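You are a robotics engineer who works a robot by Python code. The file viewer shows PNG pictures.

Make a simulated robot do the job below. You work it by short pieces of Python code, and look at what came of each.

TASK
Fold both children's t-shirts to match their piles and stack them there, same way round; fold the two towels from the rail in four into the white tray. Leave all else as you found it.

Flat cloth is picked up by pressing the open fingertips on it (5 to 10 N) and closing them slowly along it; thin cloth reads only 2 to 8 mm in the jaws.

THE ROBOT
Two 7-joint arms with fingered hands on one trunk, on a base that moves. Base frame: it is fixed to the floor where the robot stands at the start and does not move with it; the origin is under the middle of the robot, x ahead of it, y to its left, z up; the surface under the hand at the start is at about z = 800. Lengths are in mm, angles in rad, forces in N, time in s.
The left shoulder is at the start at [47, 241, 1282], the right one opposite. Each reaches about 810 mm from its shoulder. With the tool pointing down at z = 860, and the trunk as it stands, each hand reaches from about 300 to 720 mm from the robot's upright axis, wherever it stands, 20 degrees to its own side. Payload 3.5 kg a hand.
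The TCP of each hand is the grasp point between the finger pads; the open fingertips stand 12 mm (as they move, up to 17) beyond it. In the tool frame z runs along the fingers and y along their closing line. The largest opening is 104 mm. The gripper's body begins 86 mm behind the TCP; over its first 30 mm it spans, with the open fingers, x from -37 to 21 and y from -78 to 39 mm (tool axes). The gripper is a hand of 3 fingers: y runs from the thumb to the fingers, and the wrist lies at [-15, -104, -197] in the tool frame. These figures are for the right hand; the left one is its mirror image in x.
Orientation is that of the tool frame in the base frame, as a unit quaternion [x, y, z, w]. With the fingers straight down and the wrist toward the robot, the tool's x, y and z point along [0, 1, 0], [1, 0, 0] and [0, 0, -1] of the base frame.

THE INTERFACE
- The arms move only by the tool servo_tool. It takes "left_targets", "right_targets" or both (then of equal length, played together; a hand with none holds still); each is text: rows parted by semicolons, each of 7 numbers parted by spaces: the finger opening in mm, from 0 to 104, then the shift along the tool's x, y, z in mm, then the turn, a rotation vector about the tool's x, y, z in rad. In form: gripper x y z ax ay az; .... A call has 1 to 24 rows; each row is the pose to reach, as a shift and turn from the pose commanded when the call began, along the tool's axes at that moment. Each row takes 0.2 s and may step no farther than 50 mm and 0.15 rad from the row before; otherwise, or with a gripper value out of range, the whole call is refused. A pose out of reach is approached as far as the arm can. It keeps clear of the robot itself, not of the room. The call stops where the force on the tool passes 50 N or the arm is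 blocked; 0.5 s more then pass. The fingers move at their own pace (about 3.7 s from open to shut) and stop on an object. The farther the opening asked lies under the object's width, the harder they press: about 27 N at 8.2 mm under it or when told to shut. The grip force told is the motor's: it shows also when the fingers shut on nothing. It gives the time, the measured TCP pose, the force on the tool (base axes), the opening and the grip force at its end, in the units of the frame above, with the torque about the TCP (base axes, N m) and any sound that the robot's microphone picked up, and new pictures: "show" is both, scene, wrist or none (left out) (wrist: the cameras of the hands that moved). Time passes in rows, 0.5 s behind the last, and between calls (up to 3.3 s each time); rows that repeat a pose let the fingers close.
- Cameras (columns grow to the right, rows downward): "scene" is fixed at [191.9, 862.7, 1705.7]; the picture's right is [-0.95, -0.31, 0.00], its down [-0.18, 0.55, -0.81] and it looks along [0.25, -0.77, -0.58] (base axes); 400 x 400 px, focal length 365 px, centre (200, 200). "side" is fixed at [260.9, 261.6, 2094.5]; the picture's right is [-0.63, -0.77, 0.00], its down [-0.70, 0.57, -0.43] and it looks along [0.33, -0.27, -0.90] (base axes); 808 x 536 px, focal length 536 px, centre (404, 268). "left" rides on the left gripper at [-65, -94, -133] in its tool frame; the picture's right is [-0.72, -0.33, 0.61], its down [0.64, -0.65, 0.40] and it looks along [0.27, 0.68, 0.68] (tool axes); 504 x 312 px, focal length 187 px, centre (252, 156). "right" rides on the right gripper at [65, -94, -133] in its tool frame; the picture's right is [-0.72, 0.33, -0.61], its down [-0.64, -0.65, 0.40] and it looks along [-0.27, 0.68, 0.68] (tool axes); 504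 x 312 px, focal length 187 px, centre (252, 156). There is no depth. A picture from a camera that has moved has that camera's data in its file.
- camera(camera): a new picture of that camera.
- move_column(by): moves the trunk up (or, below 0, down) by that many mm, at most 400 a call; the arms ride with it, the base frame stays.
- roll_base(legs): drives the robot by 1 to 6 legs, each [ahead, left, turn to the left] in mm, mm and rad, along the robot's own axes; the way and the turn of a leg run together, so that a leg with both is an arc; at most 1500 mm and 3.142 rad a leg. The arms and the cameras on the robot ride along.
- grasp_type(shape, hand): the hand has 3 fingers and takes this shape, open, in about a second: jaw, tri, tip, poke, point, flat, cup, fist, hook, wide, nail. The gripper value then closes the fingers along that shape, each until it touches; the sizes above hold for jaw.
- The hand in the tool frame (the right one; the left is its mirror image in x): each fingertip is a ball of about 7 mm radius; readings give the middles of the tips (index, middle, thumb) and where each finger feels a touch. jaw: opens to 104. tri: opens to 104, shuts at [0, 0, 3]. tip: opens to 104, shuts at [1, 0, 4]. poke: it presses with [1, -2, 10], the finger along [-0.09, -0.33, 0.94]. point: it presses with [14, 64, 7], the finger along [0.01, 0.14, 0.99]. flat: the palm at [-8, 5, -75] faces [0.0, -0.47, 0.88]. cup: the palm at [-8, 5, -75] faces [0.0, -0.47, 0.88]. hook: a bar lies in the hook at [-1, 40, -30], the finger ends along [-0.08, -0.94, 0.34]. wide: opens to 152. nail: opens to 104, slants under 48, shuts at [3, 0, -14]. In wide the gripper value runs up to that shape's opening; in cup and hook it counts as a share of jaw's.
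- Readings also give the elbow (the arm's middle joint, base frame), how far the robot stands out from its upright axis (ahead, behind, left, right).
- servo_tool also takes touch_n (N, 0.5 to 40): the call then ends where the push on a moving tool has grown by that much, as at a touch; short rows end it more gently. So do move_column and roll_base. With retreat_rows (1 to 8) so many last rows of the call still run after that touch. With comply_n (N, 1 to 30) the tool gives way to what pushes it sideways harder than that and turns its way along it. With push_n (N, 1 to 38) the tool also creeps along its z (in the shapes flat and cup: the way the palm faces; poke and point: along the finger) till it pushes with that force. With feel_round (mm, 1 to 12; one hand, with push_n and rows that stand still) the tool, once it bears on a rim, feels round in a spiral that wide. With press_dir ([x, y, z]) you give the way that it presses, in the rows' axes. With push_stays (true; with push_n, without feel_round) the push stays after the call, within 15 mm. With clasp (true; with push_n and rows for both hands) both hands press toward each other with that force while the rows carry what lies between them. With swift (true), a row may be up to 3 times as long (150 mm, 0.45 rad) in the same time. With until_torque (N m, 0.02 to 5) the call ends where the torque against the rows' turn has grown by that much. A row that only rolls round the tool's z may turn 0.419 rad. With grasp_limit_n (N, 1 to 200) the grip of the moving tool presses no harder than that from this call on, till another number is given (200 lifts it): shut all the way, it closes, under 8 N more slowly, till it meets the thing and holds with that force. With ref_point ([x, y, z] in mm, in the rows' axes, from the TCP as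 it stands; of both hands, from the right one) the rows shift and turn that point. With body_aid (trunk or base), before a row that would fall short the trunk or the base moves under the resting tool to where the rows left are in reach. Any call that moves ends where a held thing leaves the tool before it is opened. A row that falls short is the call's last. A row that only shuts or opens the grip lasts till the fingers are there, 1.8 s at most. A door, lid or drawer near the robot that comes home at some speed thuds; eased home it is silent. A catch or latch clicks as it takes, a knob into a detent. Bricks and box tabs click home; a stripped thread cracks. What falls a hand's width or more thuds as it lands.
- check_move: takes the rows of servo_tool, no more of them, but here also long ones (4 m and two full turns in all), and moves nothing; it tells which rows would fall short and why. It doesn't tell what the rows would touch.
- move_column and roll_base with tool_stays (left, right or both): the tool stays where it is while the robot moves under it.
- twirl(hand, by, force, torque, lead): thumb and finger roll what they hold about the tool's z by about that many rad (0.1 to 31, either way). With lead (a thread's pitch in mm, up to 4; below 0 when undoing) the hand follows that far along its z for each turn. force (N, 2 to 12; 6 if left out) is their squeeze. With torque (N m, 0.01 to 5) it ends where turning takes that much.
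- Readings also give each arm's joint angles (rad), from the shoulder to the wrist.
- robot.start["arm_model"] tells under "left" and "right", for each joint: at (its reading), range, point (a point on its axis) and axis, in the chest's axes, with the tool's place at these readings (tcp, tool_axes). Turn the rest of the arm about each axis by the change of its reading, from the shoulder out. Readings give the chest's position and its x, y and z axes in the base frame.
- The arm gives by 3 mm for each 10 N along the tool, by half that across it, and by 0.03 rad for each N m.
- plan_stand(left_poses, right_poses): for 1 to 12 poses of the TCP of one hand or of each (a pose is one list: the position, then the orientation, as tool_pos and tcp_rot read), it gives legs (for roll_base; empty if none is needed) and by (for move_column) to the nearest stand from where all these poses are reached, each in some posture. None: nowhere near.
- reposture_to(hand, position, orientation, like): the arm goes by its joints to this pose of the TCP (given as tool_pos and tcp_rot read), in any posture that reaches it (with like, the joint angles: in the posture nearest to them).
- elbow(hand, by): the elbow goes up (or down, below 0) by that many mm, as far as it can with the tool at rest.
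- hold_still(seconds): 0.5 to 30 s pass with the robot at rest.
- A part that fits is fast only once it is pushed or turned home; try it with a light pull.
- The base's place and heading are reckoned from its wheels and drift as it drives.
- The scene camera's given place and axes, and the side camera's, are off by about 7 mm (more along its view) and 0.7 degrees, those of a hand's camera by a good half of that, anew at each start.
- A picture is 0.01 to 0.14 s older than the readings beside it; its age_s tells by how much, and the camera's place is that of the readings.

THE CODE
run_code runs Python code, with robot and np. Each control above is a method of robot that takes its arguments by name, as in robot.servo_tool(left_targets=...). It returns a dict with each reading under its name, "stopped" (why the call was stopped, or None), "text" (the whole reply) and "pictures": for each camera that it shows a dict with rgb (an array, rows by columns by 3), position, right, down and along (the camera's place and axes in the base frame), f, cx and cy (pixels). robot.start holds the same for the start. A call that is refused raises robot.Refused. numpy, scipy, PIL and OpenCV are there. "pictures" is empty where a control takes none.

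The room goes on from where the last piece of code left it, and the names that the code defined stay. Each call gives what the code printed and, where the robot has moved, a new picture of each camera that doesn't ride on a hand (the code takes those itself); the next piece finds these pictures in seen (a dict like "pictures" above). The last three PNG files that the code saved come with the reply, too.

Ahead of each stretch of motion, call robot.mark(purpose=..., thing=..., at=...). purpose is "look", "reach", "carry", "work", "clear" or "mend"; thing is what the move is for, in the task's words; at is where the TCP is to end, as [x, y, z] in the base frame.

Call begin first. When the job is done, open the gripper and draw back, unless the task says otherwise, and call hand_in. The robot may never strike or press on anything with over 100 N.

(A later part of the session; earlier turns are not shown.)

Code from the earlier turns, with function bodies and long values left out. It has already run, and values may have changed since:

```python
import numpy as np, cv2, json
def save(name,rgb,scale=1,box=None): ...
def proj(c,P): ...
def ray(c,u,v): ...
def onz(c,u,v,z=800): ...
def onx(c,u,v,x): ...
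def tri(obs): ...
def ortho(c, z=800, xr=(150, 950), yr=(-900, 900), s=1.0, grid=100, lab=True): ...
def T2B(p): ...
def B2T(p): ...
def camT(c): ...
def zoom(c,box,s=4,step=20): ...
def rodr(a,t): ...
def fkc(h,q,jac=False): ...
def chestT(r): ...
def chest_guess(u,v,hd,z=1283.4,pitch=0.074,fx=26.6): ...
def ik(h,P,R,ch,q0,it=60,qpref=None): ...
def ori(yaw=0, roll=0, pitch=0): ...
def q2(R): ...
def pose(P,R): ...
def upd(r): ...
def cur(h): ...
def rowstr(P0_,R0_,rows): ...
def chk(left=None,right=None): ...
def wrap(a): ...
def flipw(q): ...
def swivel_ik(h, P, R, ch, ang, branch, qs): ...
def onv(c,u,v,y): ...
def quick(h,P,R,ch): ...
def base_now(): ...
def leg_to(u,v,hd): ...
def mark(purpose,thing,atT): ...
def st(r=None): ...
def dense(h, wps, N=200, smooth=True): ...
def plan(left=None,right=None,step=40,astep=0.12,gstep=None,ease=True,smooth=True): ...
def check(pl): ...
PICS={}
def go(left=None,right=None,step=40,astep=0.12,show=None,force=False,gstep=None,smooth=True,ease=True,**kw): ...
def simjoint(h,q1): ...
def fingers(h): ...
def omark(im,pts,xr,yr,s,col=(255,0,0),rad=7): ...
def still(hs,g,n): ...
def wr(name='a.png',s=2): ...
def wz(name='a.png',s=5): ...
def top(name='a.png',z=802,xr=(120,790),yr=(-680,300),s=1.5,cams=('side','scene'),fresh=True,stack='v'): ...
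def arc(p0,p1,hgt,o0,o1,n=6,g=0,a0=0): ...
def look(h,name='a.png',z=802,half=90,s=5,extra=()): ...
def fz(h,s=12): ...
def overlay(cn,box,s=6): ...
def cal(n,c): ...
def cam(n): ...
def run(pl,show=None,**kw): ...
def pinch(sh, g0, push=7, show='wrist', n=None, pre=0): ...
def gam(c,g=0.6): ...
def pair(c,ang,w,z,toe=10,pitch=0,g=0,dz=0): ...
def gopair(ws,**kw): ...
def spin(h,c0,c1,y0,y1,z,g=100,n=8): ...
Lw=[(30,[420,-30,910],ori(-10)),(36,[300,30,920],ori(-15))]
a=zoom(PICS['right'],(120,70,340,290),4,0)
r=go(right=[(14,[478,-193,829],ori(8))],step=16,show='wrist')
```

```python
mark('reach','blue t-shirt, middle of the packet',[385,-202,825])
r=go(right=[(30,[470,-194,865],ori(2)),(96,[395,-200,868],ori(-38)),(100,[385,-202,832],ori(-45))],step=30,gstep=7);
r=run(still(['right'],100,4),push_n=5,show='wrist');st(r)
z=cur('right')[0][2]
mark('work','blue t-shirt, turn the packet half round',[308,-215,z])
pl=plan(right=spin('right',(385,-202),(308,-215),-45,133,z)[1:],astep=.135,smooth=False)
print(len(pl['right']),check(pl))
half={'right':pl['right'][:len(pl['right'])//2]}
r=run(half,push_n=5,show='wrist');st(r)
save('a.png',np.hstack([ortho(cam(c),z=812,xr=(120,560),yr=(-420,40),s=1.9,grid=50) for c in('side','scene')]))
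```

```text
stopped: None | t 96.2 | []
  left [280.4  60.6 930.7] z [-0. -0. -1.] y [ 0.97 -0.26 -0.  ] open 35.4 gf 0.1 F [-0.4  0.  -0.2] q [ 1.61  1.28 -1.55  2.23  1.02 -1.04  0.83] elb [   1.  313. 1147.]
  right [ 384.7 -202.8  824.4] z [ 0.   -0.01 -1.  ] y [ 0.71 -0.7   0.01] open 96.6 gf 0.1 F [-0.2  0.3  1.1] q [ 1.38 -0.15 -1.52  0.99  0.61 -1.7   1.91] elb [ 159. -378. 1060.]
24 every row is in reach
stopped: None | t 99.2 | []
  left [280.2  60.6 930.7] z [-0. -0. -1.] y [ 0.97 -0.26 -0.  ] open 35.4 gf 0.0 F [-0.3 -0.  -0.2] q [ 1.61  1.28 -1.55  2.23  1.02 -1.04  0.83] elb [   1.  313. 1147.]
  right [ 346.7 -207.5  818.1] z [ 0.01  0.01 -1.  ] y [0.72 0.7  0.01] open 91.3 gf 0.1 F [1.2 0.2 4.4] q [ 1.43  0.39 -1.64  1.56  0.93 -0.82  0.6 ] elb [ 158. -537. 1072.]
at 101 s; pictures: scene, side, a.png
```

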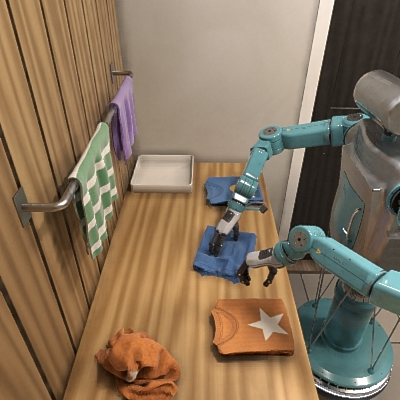

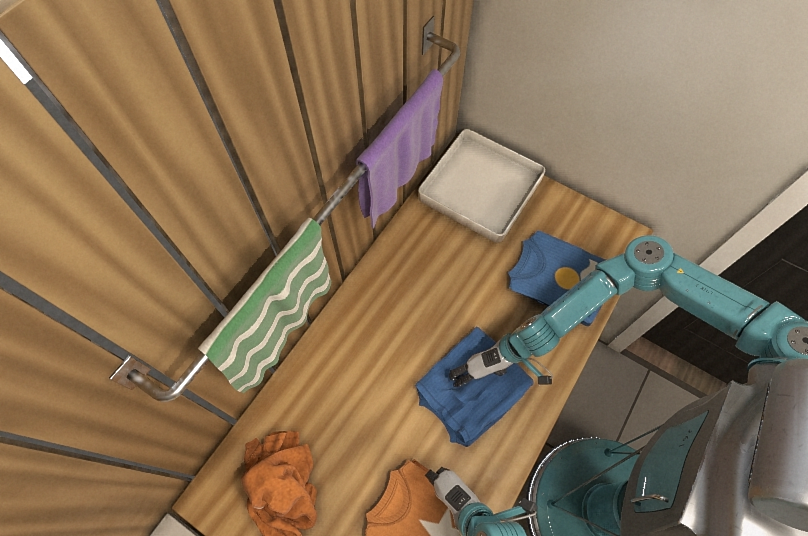

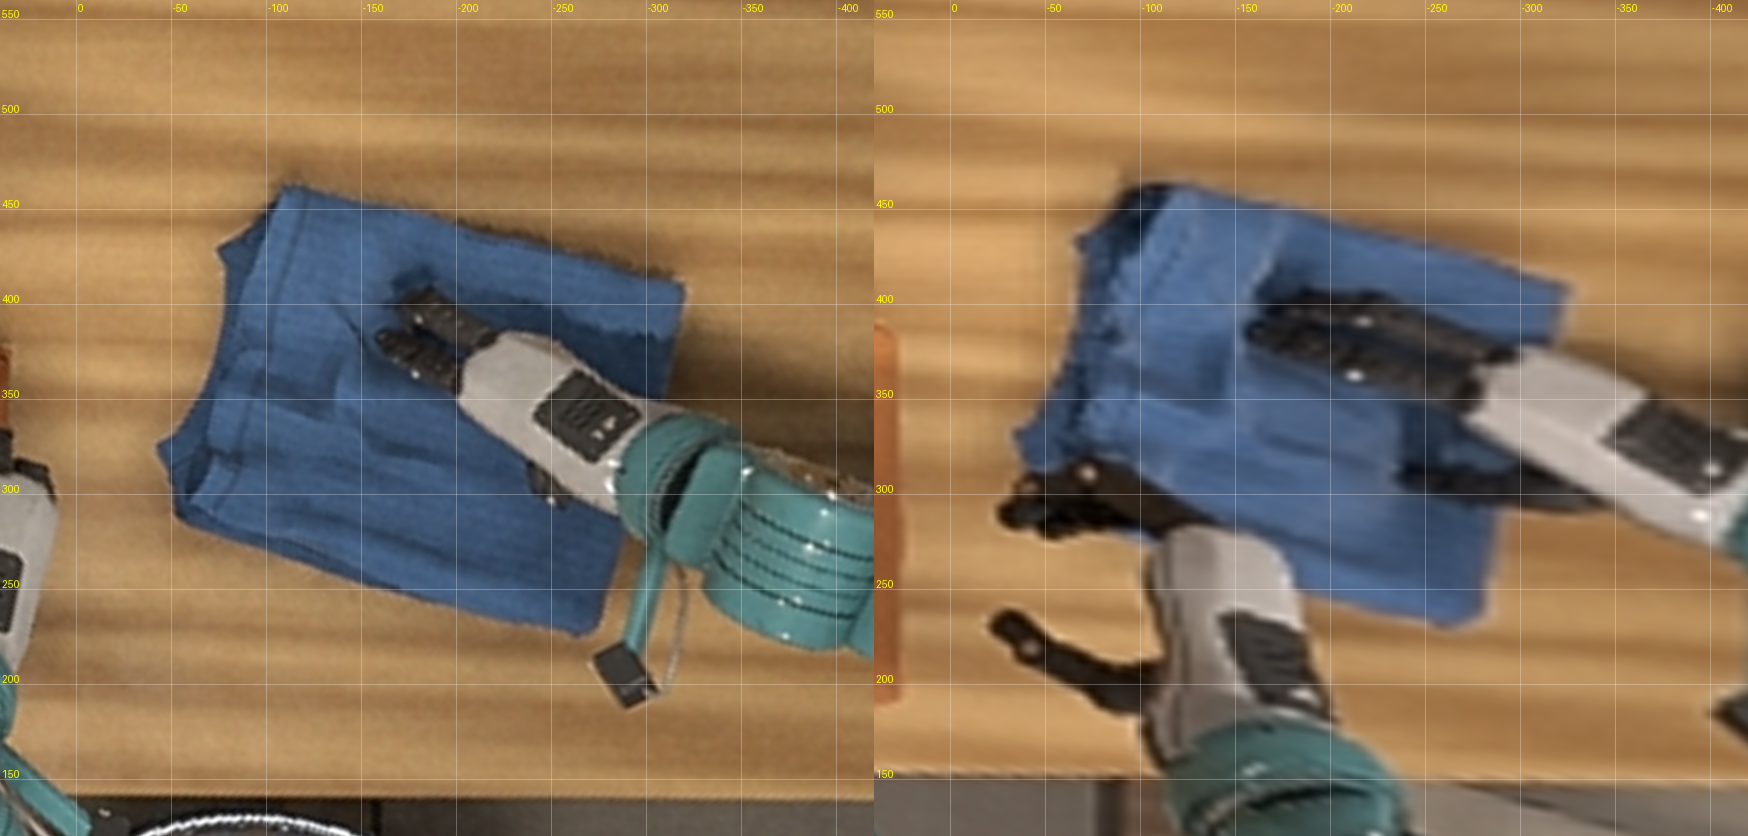

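```python
p,_=cur('right')
for y1 in(158,150,143):
    pl=plan(right=spin('right',p[:2],(318,-225),44,y1,p[2])[1:],astep=.125,smooth=False)
    pl['right']=[(100,P,R) for g,P,R in pl['right']]
    t=check(pl);print(y1,t)
    if 'short' not in t:break
r=run(pl,push_n=4,show='wrist');st(r)
save('a.png',np.hstack([ortho(cam(c),z=812,xr=(120,560),yr=(-420,40),s=1.9,grid=50) for c in('side','scene')]))
```

```text
158 right hand would fall short: row 16, 17 (row 16: the arm is stretched; short by 1.0 mm and 0.14 rad; the last pose is in reach with the trunk moved by -150.0 mm; with body_aid the robot looks for a place from which the rows are in reach)
150 every row is in reach
stopped: None | t 107.1 | []
  left [280.3  60.4 930.8] z [-0. -0. -1.] y [ 0.97 -0.26 -0.  ] open 35.4 gf 0.1 F [-0.4 -0.2  0.1] q [ 1.61  1.28 -1.55  2.23  1.02 -1.04  0.83] elb [   1.  313. 1147.]
  right [ 317.9 -224.7  818.7] z [-0.01  0.01 -1.  ] y [-0.85  0.53  0.01] open 88.5 gf 0.3 F [0.8 1.3 4.4] q [ 1.45 -0.21 -1.44  0.24  1.87 -1.72 -2.16] elb [ 161. -361. 1083.]
at 109 s; pictures: scene, side, a.png
```

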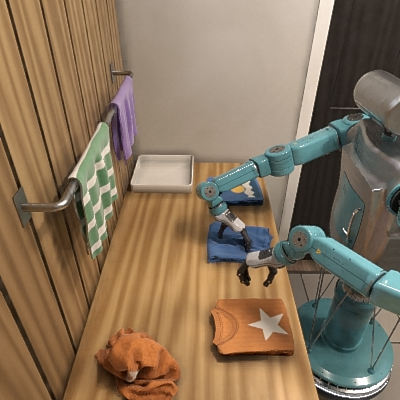

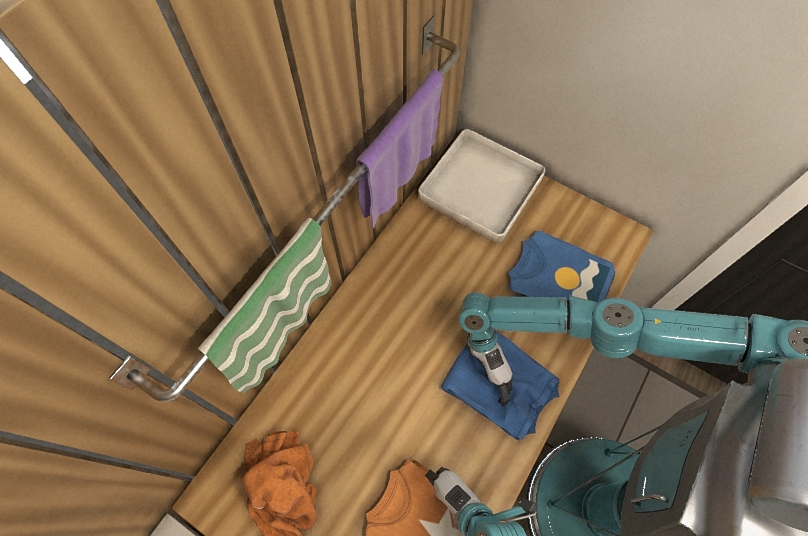

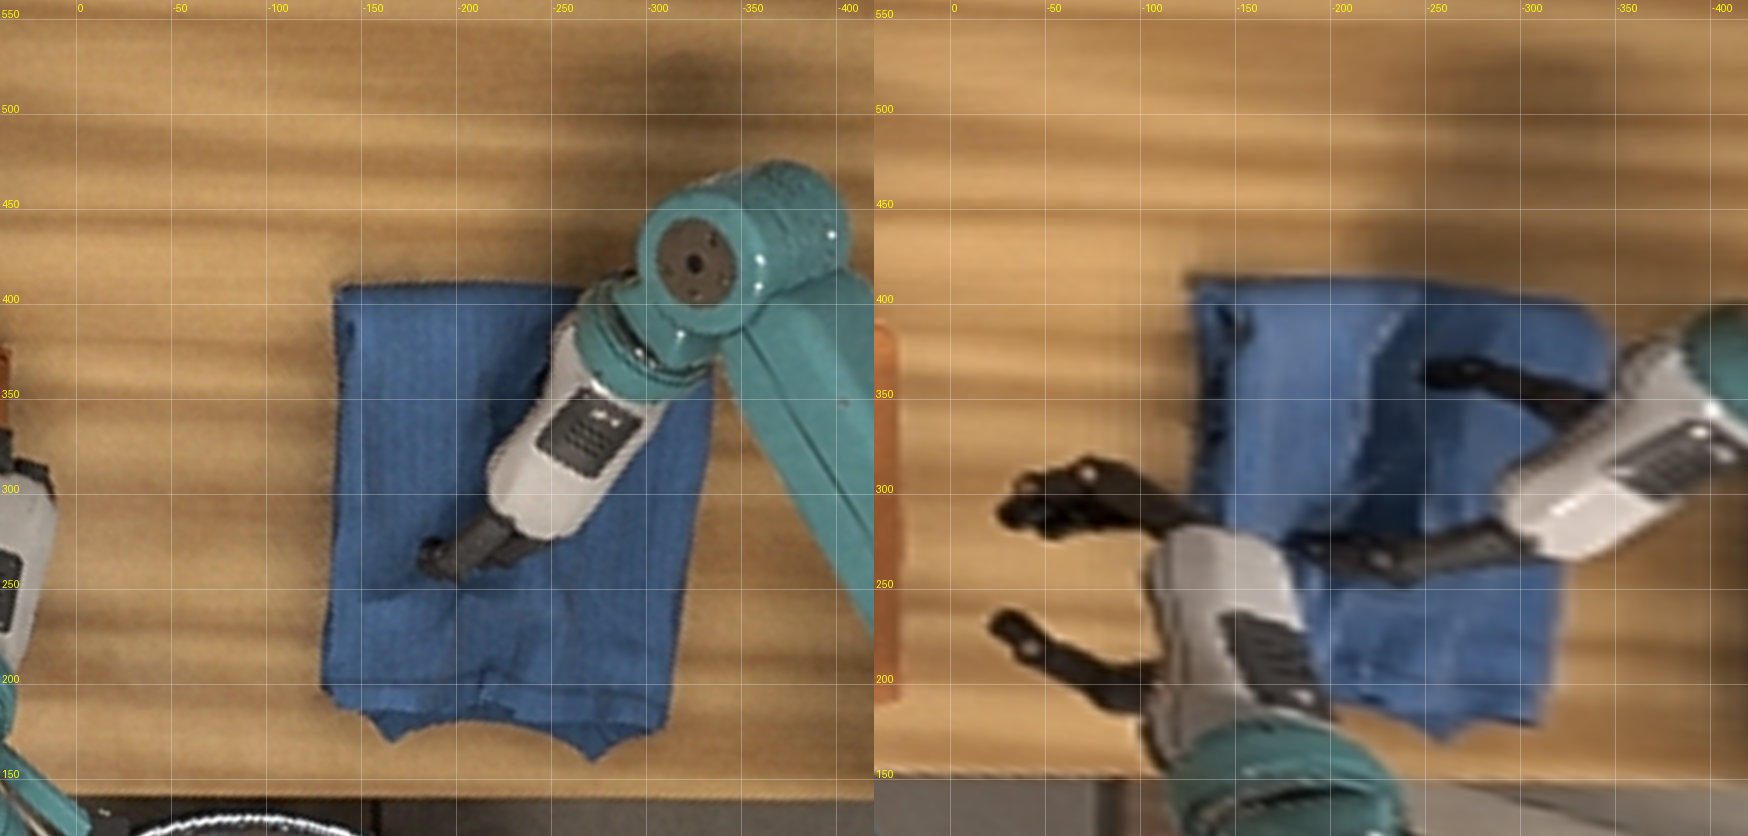

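```python
mark('reach','blue t-shirt, collar corners',[203,-222,845])
Lw=[(38,[275,55,930],ori(-15)),(42,[245,-10,915],ori(-15,0,3)),(44,[215,-110,880],ori(-14,0,8)),(44,[208,-145,848],ori(-14,0,8))]
Rw=[(90,[312,-228,860],ori(146)),(60,[255,-280,885],ori(80,0,3)),(44,[203,-300,875],ori(18,0,8)),(44,[196,-298,848],ori(6,0,8))]
r=go(left=Lw,right=Rw,step=40,astep=.14,show='wrist');st(r)
save('a.png',np.hstack([look('left',half=70,s=6,z=806),look('right',half=70,s=6,z=806)]));wr('b.png')
```

```text
stopped: None | t 114.1 | []
  left [ 207.5 -145.   847.5] z [ 0.13 -0.03 -0.99] y [ 0.96 -0.24  0.14] open 43.8 gf 0.0 F [-0.1 -0.5  0.8] q [ 1.28  0.6  -1.7   2.37  0.25 -1.57  1.55] elb [ 124.  177. 1041.]
  right [ 196.5 -298.7  847.3] z [ 0.13  0.01 -0.99] y [0.98 0.11 0.13] open 45.1 gf 0.1 F [-0.3 -0.1 -0.1] q [ 1.09  0.63 -1.54  2.42  0.17 -1.71  1.5 ] elb [  89. -604. 1005.]
at 114 s; pictures: scene, side, a.png, b.png
```

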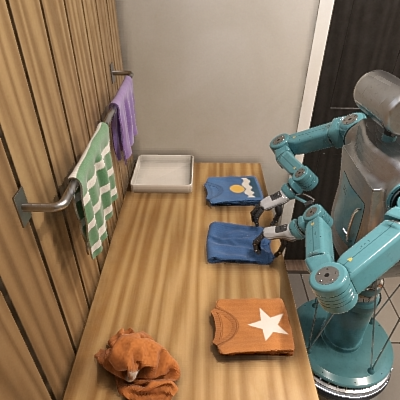

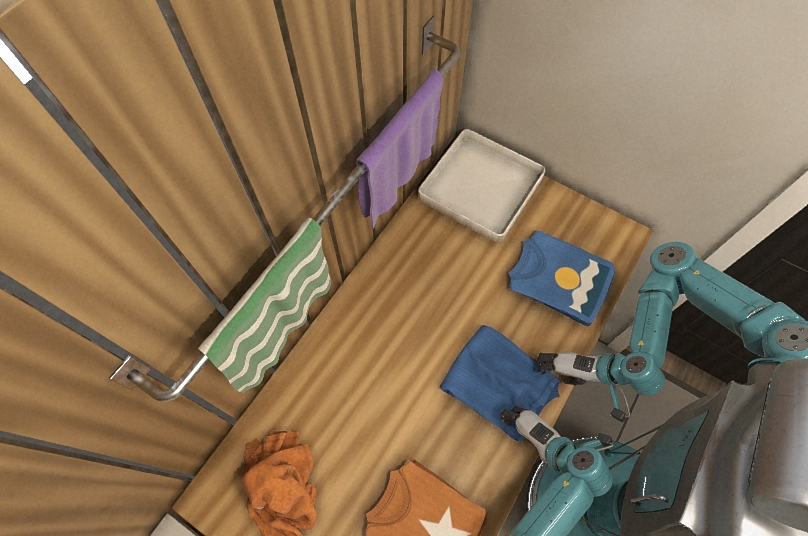

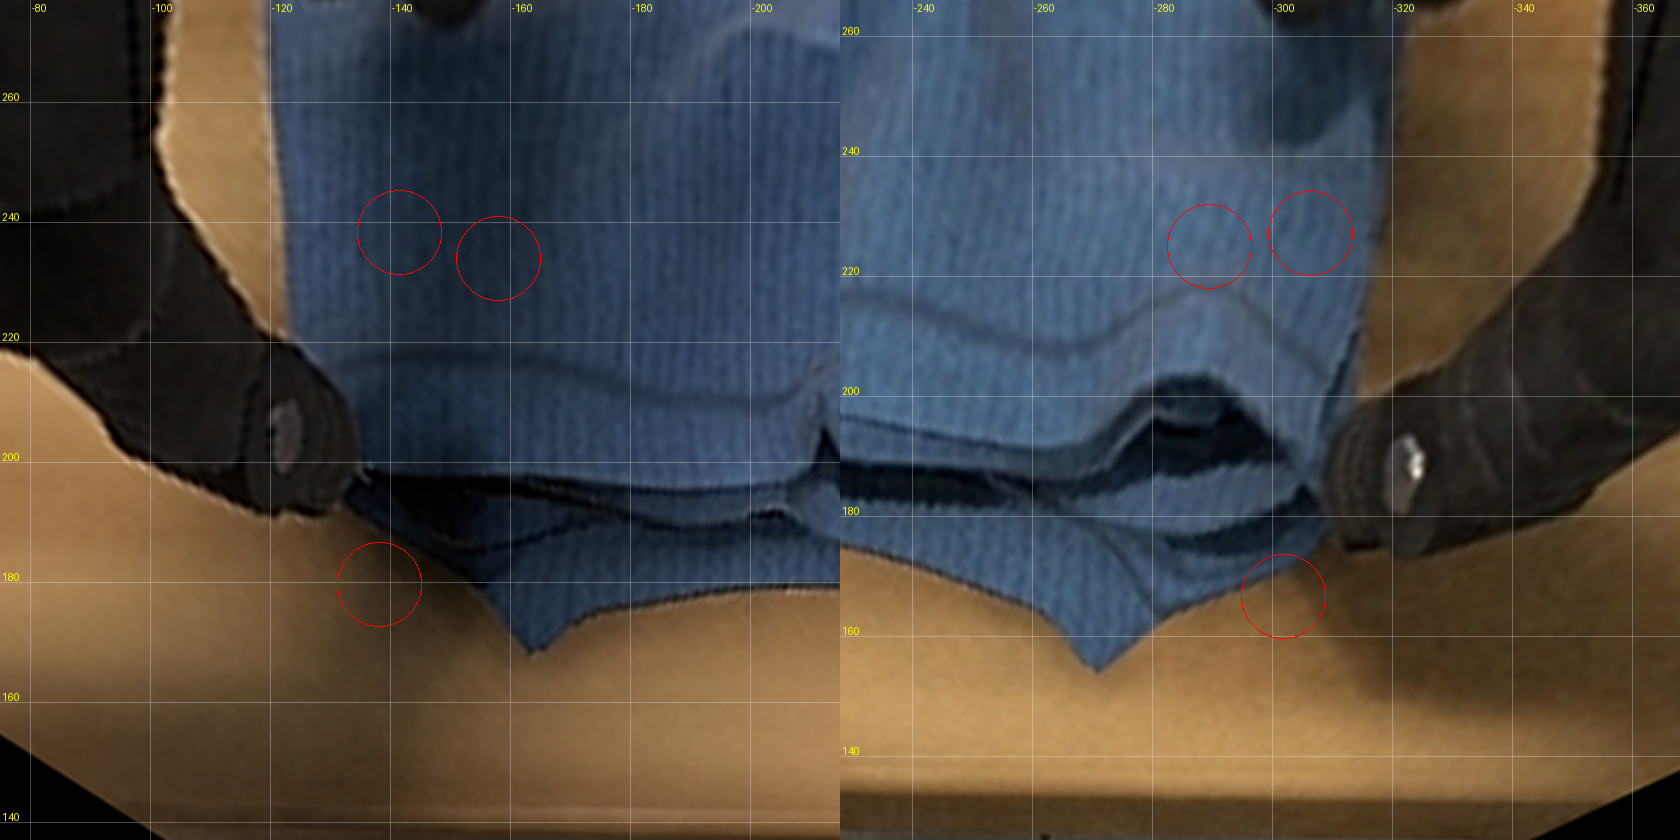

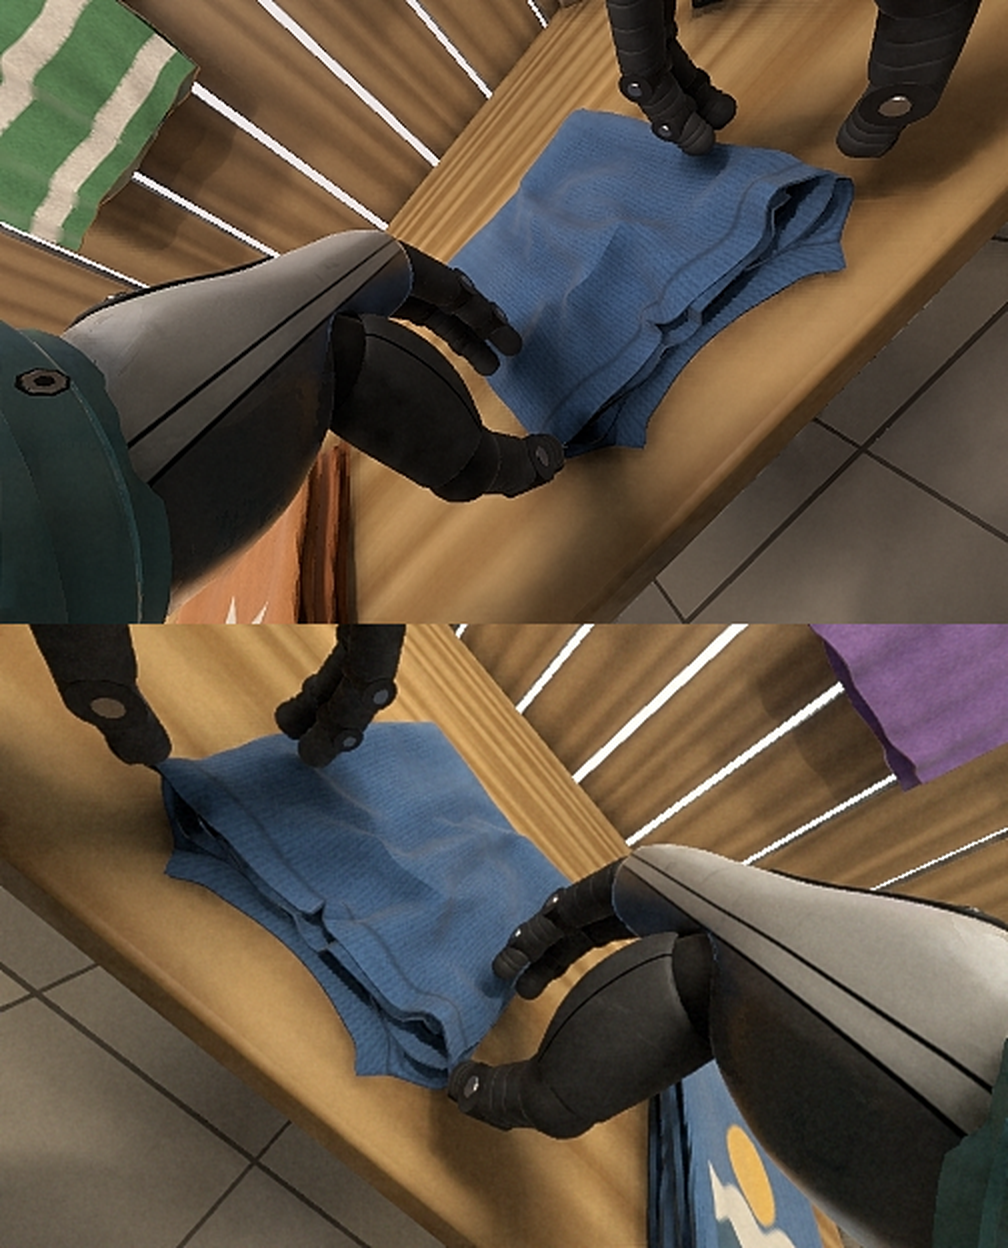

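```python
def scoop(hs,g0,yaw,p0,p1,push=8,pre=4,gend=12,hold='fingers'):
    pl={};n=int(np.ceil((g0-gend)/5.2));sg=1 if hold=='fingers' else -1
    for h in hs:
        P,R=cur(h);F=P+R@np.array([0,sg*(g0/2+7),3.5]);rows=[(g0,P,R)]*pre
        for i in range(1,n+1):
            f=i/n;g=g0+(gend-g0)*f;Ri=ori(yaw[h],0,p0+(p1-p0)*f**1.5)
            rows.append((g,F-Ri@np.array([0,sg*(g/2+7),3.5]),Ri))
        rows+=[(0,)+rows[-1][1:]]*3
        pl[h]=rows
    t=check(pl)
    if 'short' in t: raise RuntimeError(t)
    return run(pl,show='wrist',push_n=push)
r=go(left=[(44,[208,-151,820],ori(-14,0,8))],right=[(44,[193,-292,820],ori(6,0,8))],step=15)
mark('work','blue t-shirt, pinch all layers at the collar',[216,-222,815])
r=scoop(['left','right'],44,{'left':-14,'right':6},8,16);st(r)
save('c.png',np.hstack([zoom(gam(PICS['left'],.75),(220,50,420,250),4.5,0),zoom(gam(PICS['right'],.75),(84,50,284,250),4.5,0)]))
```

```text
stopped: None | t 118.3 | []
  left [ 224.2 -156.5  815.4] z [ 0.27 -0.08 -0.96] y [ 0.93 -0.24  0.28] open 9.8 gf 27.1 F [-1.2 -2.   8.4] q [ 1.17  0.58 -1.78  2.26 -0.06 -1.48  1.6 ] elb [ 110.  174. 1013.]
  right [ 209.5 -288.9  814.8] z [ 0.27  0.04 -0.96] y [0.96 0.1  0.27] open 9.3 gf 27.2 F [-1.7  1.8  8.1] q [ 0.99  0.62 -1.64  2.32 -0.14 -1.61  1.55] elb [  73. -601.  982.]
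at 119 s; pictures: scene, side, c.png
```

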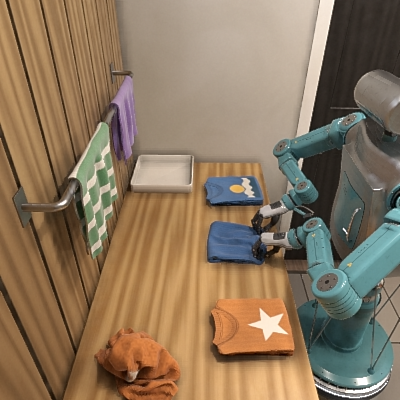

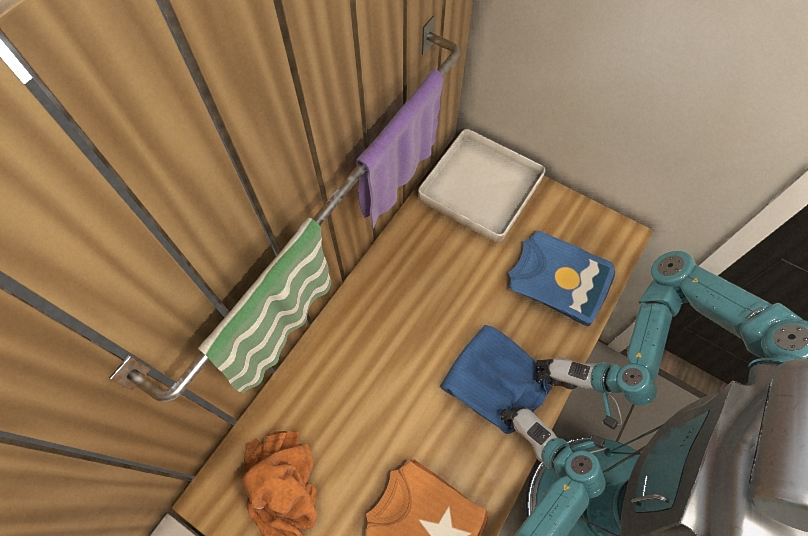

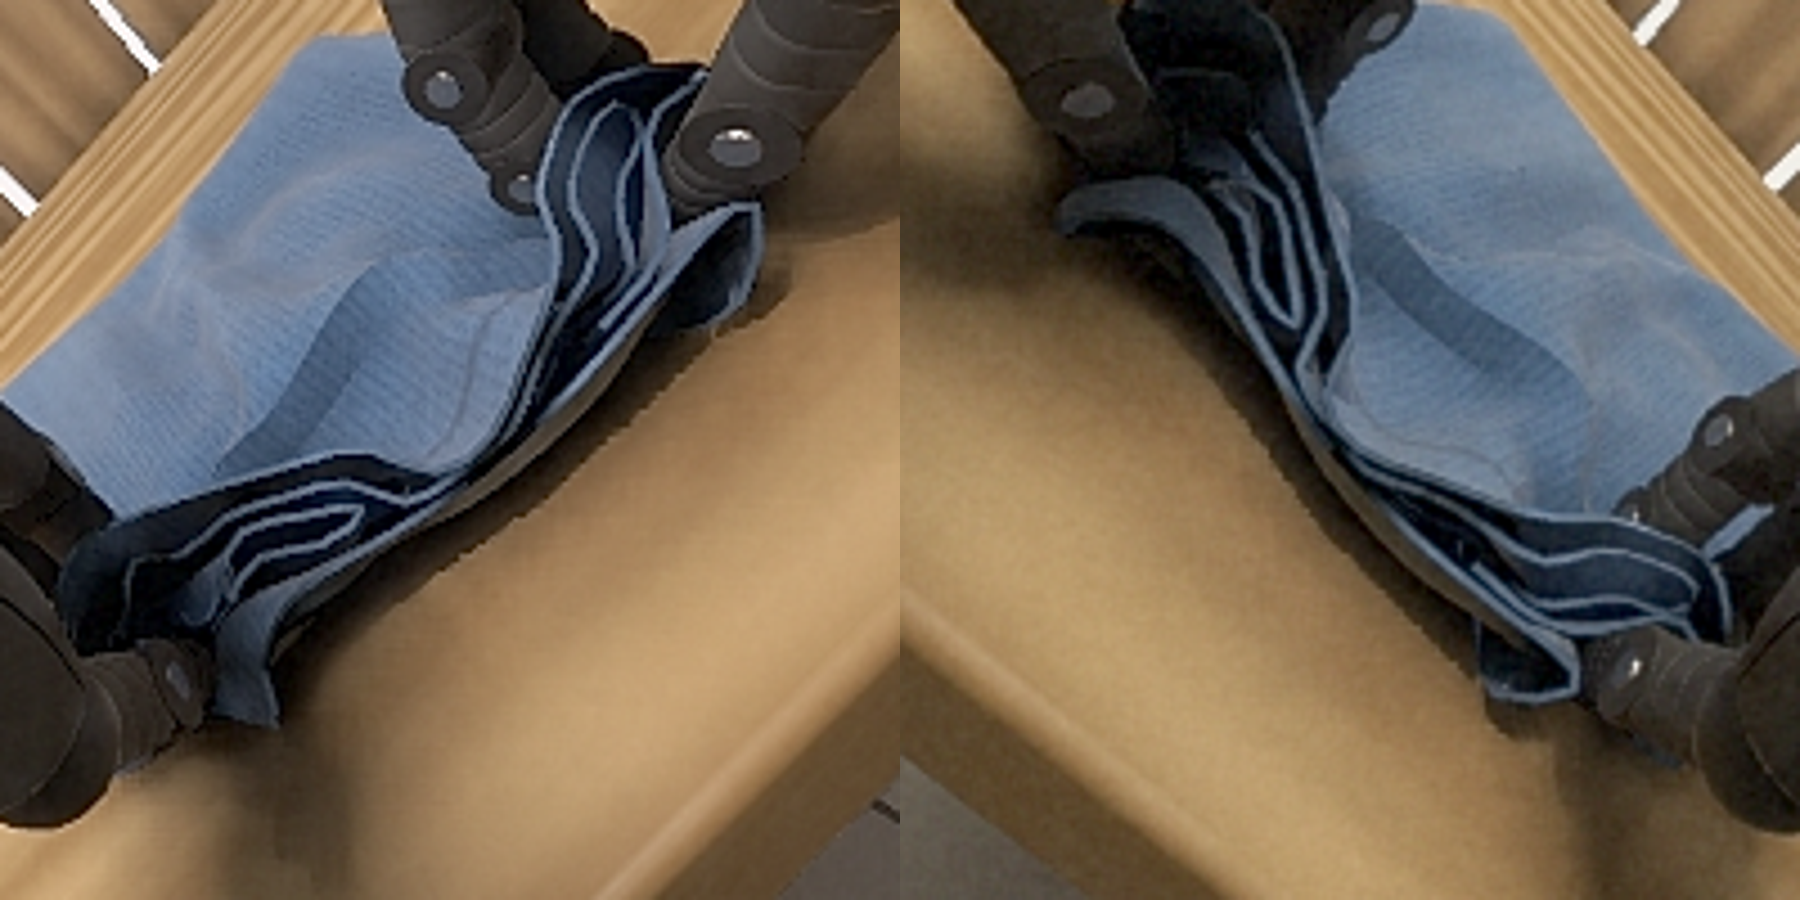

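```python
sd=cam('side');sc=cam('scene')
for px in[(607,345),(622,351),(700,392)]: print('side floor',onz(sd,*px,0))
for px in[(285,260),(305,260),(284,273)]: print('scene floor',onz(sc,*px,0))
print('frame top',tri([(sd,735,240),(sc,304,115)]))
save('a.png',np.hstack([ortho(c,z=835,xr=(120,470),yr=(-720,-400),s=2.7,grid=20) for c in(sd,sc)]))
save('b.png',np.hstack([zoom(sd,(560,200,808,420),3.5),zoom(sc,(220,100,400,320),3.5)]))
```

```text
side floor [ -22.52 -845.24    0.  ]
side floor [ -83.61 -854.39    0.  ]
side floor [-404.53 -863.01    0.  ]
scene floor [-124.81 -959.68    0.  ]
scene floor [-255.65 -959.97    0.  ]
scene floor [ -96.23 -845.08    0.  ]
frame top (array([  25.3, -649.7, 1126.5]), array([8.7, 8.7]))
at 123 s; pictures: a.png, b.png
```

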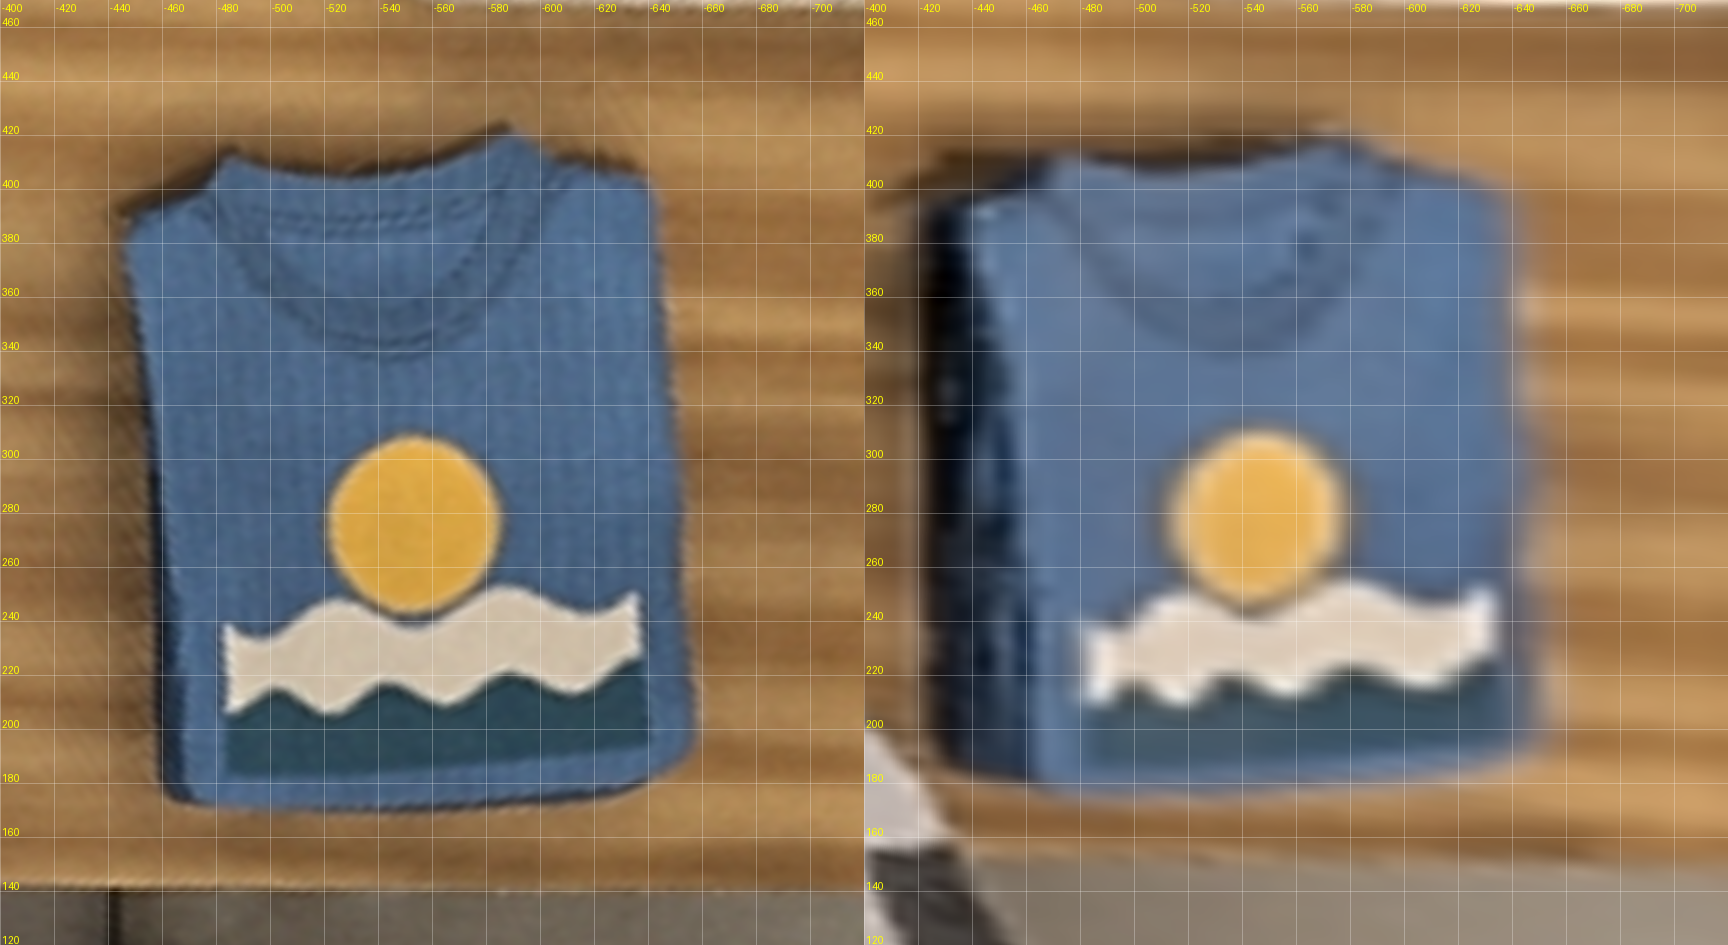

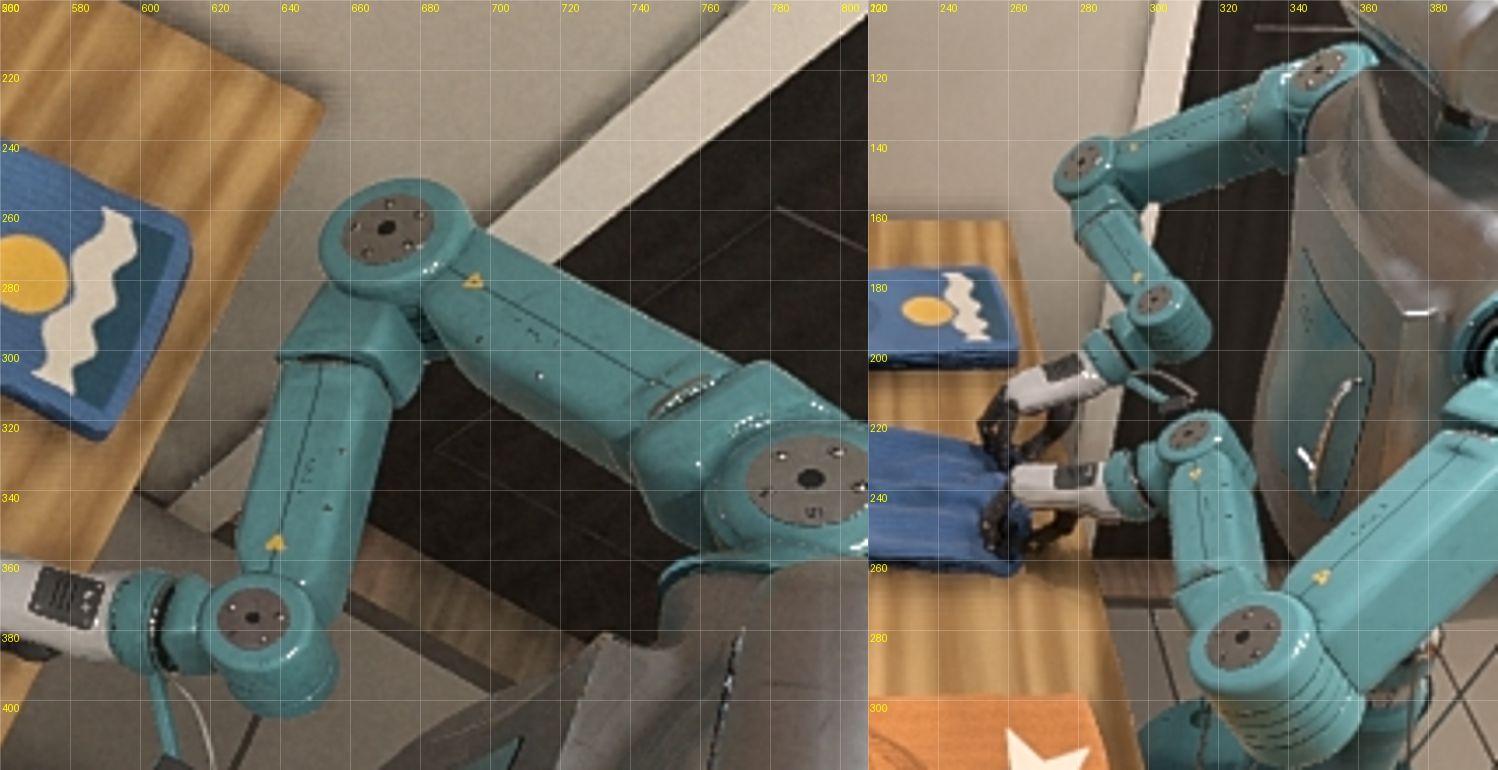

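```python
def lift2(dxyz_list,pitches,g=0):
    L,R=[],[]
    for d,p in zip(dxyz_list,pitches):
        L.append((g,cur('left')[0]+d,ori(YAW['left'],0,p)));R.append((g,cur('right')[0]+d,ori(YAW['right'],0,p)))
    return dict(left=L,right=R)
YAW={'left':-14,'right':6}
mark('carry','blue t-shirt',[245,-222,900])
r=go(**lift2([(10,0,45),(28,-2,90)],[14,12]),step=20,show='wrist');st(r)
wr('b.png');save('a.png',zoom(cam('scene'),(180,170,330,300),6,0))
```

```text
stopped: None | t 125.8 | []
  left [ 253.5 -157.   902.4] z [ 0.2  -0.04 -0.98] y [ 0.95 -0.23  0.21] open 5.3 gf 26.7 F [-0.1 -0.5 -0.1] q [ 1.37  0.57 -1.56  2.32  0.36 -1.57  1.47] elb [ 138.  170. 1065.]
  right [ 238.3 -291.3  901. ] z [ 0.2   0.02 -0.98] y [0.97 0.1  0.21] open 3.0 gf 26.8 F [-0.   0.2 -0.2] q [ 1.17  0.59 -1.4   2.4   0.27 -1.74  1.42] elb [ 108. -596. 1023.]
at 128 s; pictures: scene, side, b.png, a.png
```

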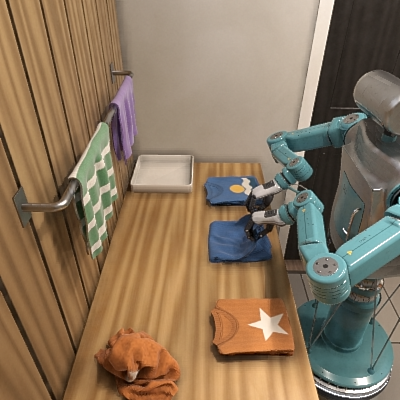

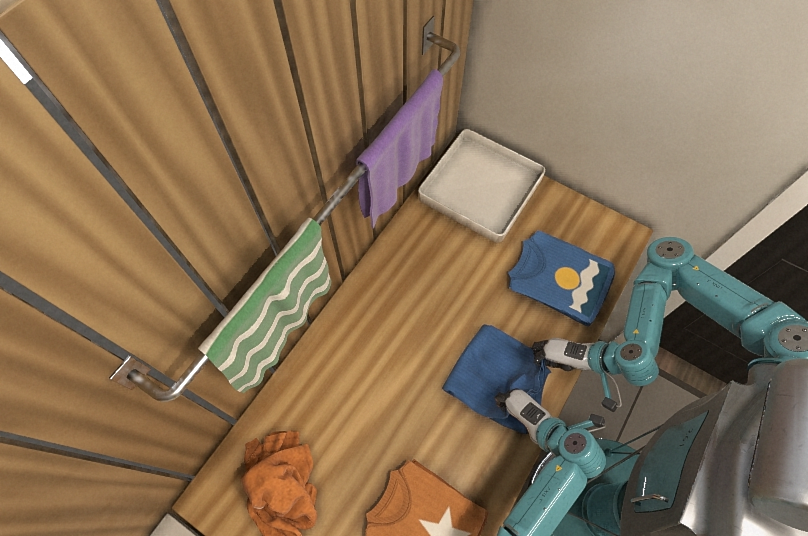

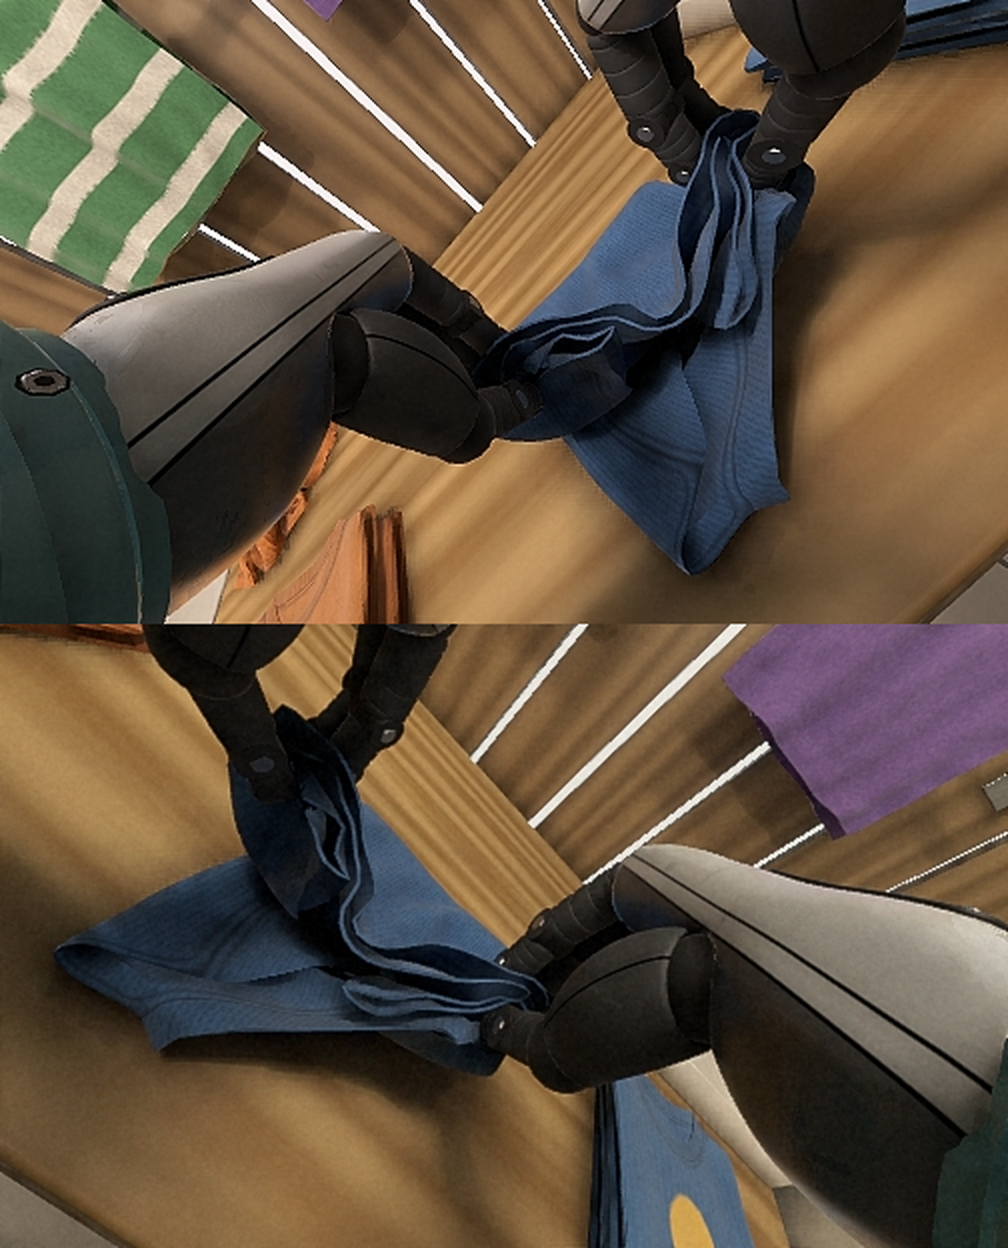

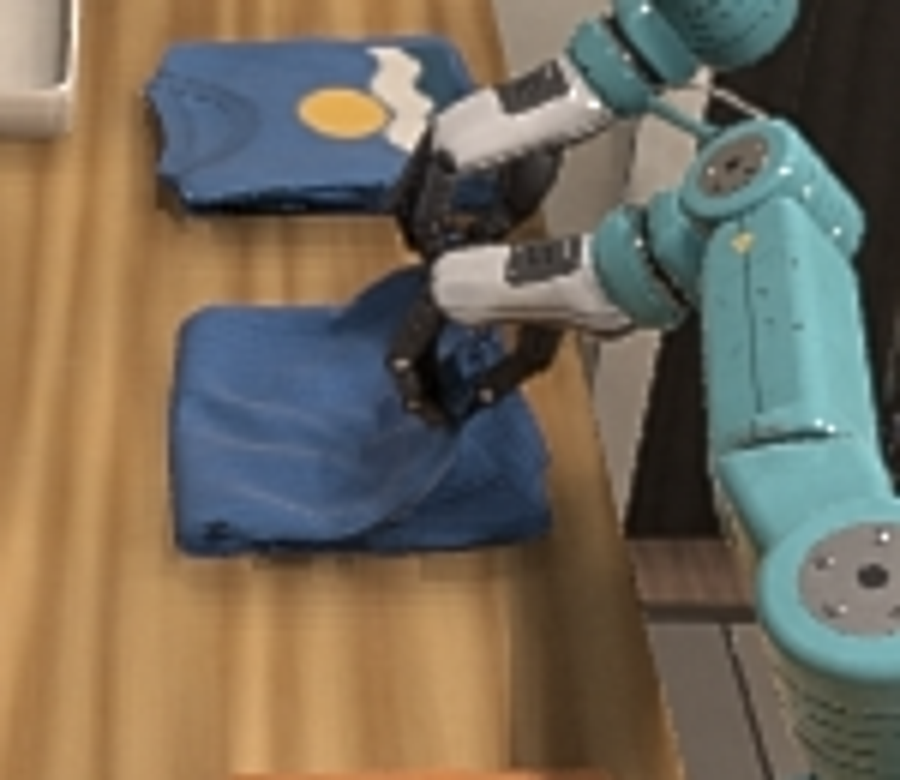

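```python
for back in(80,110):
  for pit,toe in[(50,15),(50,25),(60,25),(45,15)]:
    L=[(0,[225,-157,830],ori(-14,0,16)),(0,[125+back,-150,812],ori(-toe,0,pit)),(50,[85+back,-140,835],ori(-toe,0,pit))]
    R=[(0,[215,-290,830],ori(6,0,16)),(0,[125+back,-296,812],ori(toe-4,0,pit)),(50,[85+back,-305,835],ori(toe-4,0,pit))]
    print(back,pit,toe,check(plan(left=L,right=R))[:330])
```

```text
80 50 15 every row is in reach
80 50 25 every row is in reach
80 60 25 every row is in reach
80 45 15 every row is in reach
110 50 15 every row is in reach
110 50 25 every row is in reach
110 60 25 every row is in reach
110 45 15 every row is in reach
at 128 s; pictures: scene, side
```

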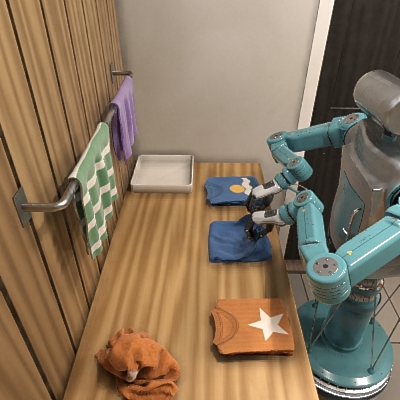

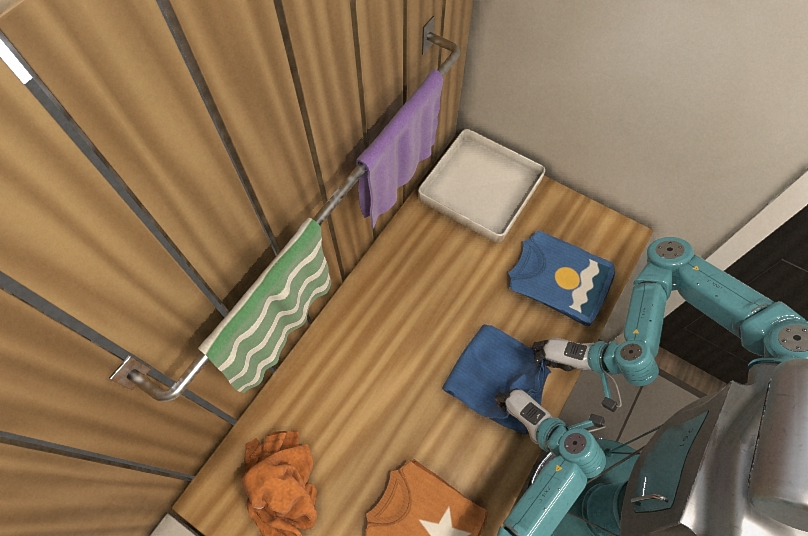

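```python
mark('mend','blue t-shirt, draw the collar end over the table edge',[126,-222,826])
r=go(left=[(0,[228,-156,855],ori(-14,0,28)),(0,[207,-155,829],ori(-14,0,42))],right=[(0,[218,-290,855],ori(8,0,28)),(0,[204,-290,829],ori(10,0,42))],step=20);
r=upd(robot.roll_base(legs=[[-80.,0.,0.]]));st(r);print(base_now())
cam('left');cam('right');wr('b.png')
save('a.png',np.hstack([ortho(cam(c),z=808,xr=(40,440),yr=(-420,-20),s=2.2,grid=50) for c in('side','scene')]))
```

```text
stopped: None | t 130.7 | []
  left [ 122.1 -154.9  830.2] z [ 0.65 -0.16 -0.74] y [ 0.72 -0.18  0.67] open 3.5 gf 27.1 F [ 1.1 -0.8  1.9] q [ 1.02  0.56 -2.01  2.23 -0.78 -1.64  1.76] elb [  1. 170. 975.]
  right [ 119.5 -289.7  830.1] z [ 0.66  0.12 -0.74] y [0.73 0.13 0.67] open 3.0 gf 26.6 F [-0.8  0.1  1.6] q [ 0.89  0.66 -1.89  2.26 -0.86 -1.58  1.7 ] elb [ -39. -611.  964.]
(np.float64(-277.62531480143616), np.float64(-203.99319739001953), np.float64(-0.008159265358979317))
at 131 s; pictures: scene, side, b.png, a.png
```

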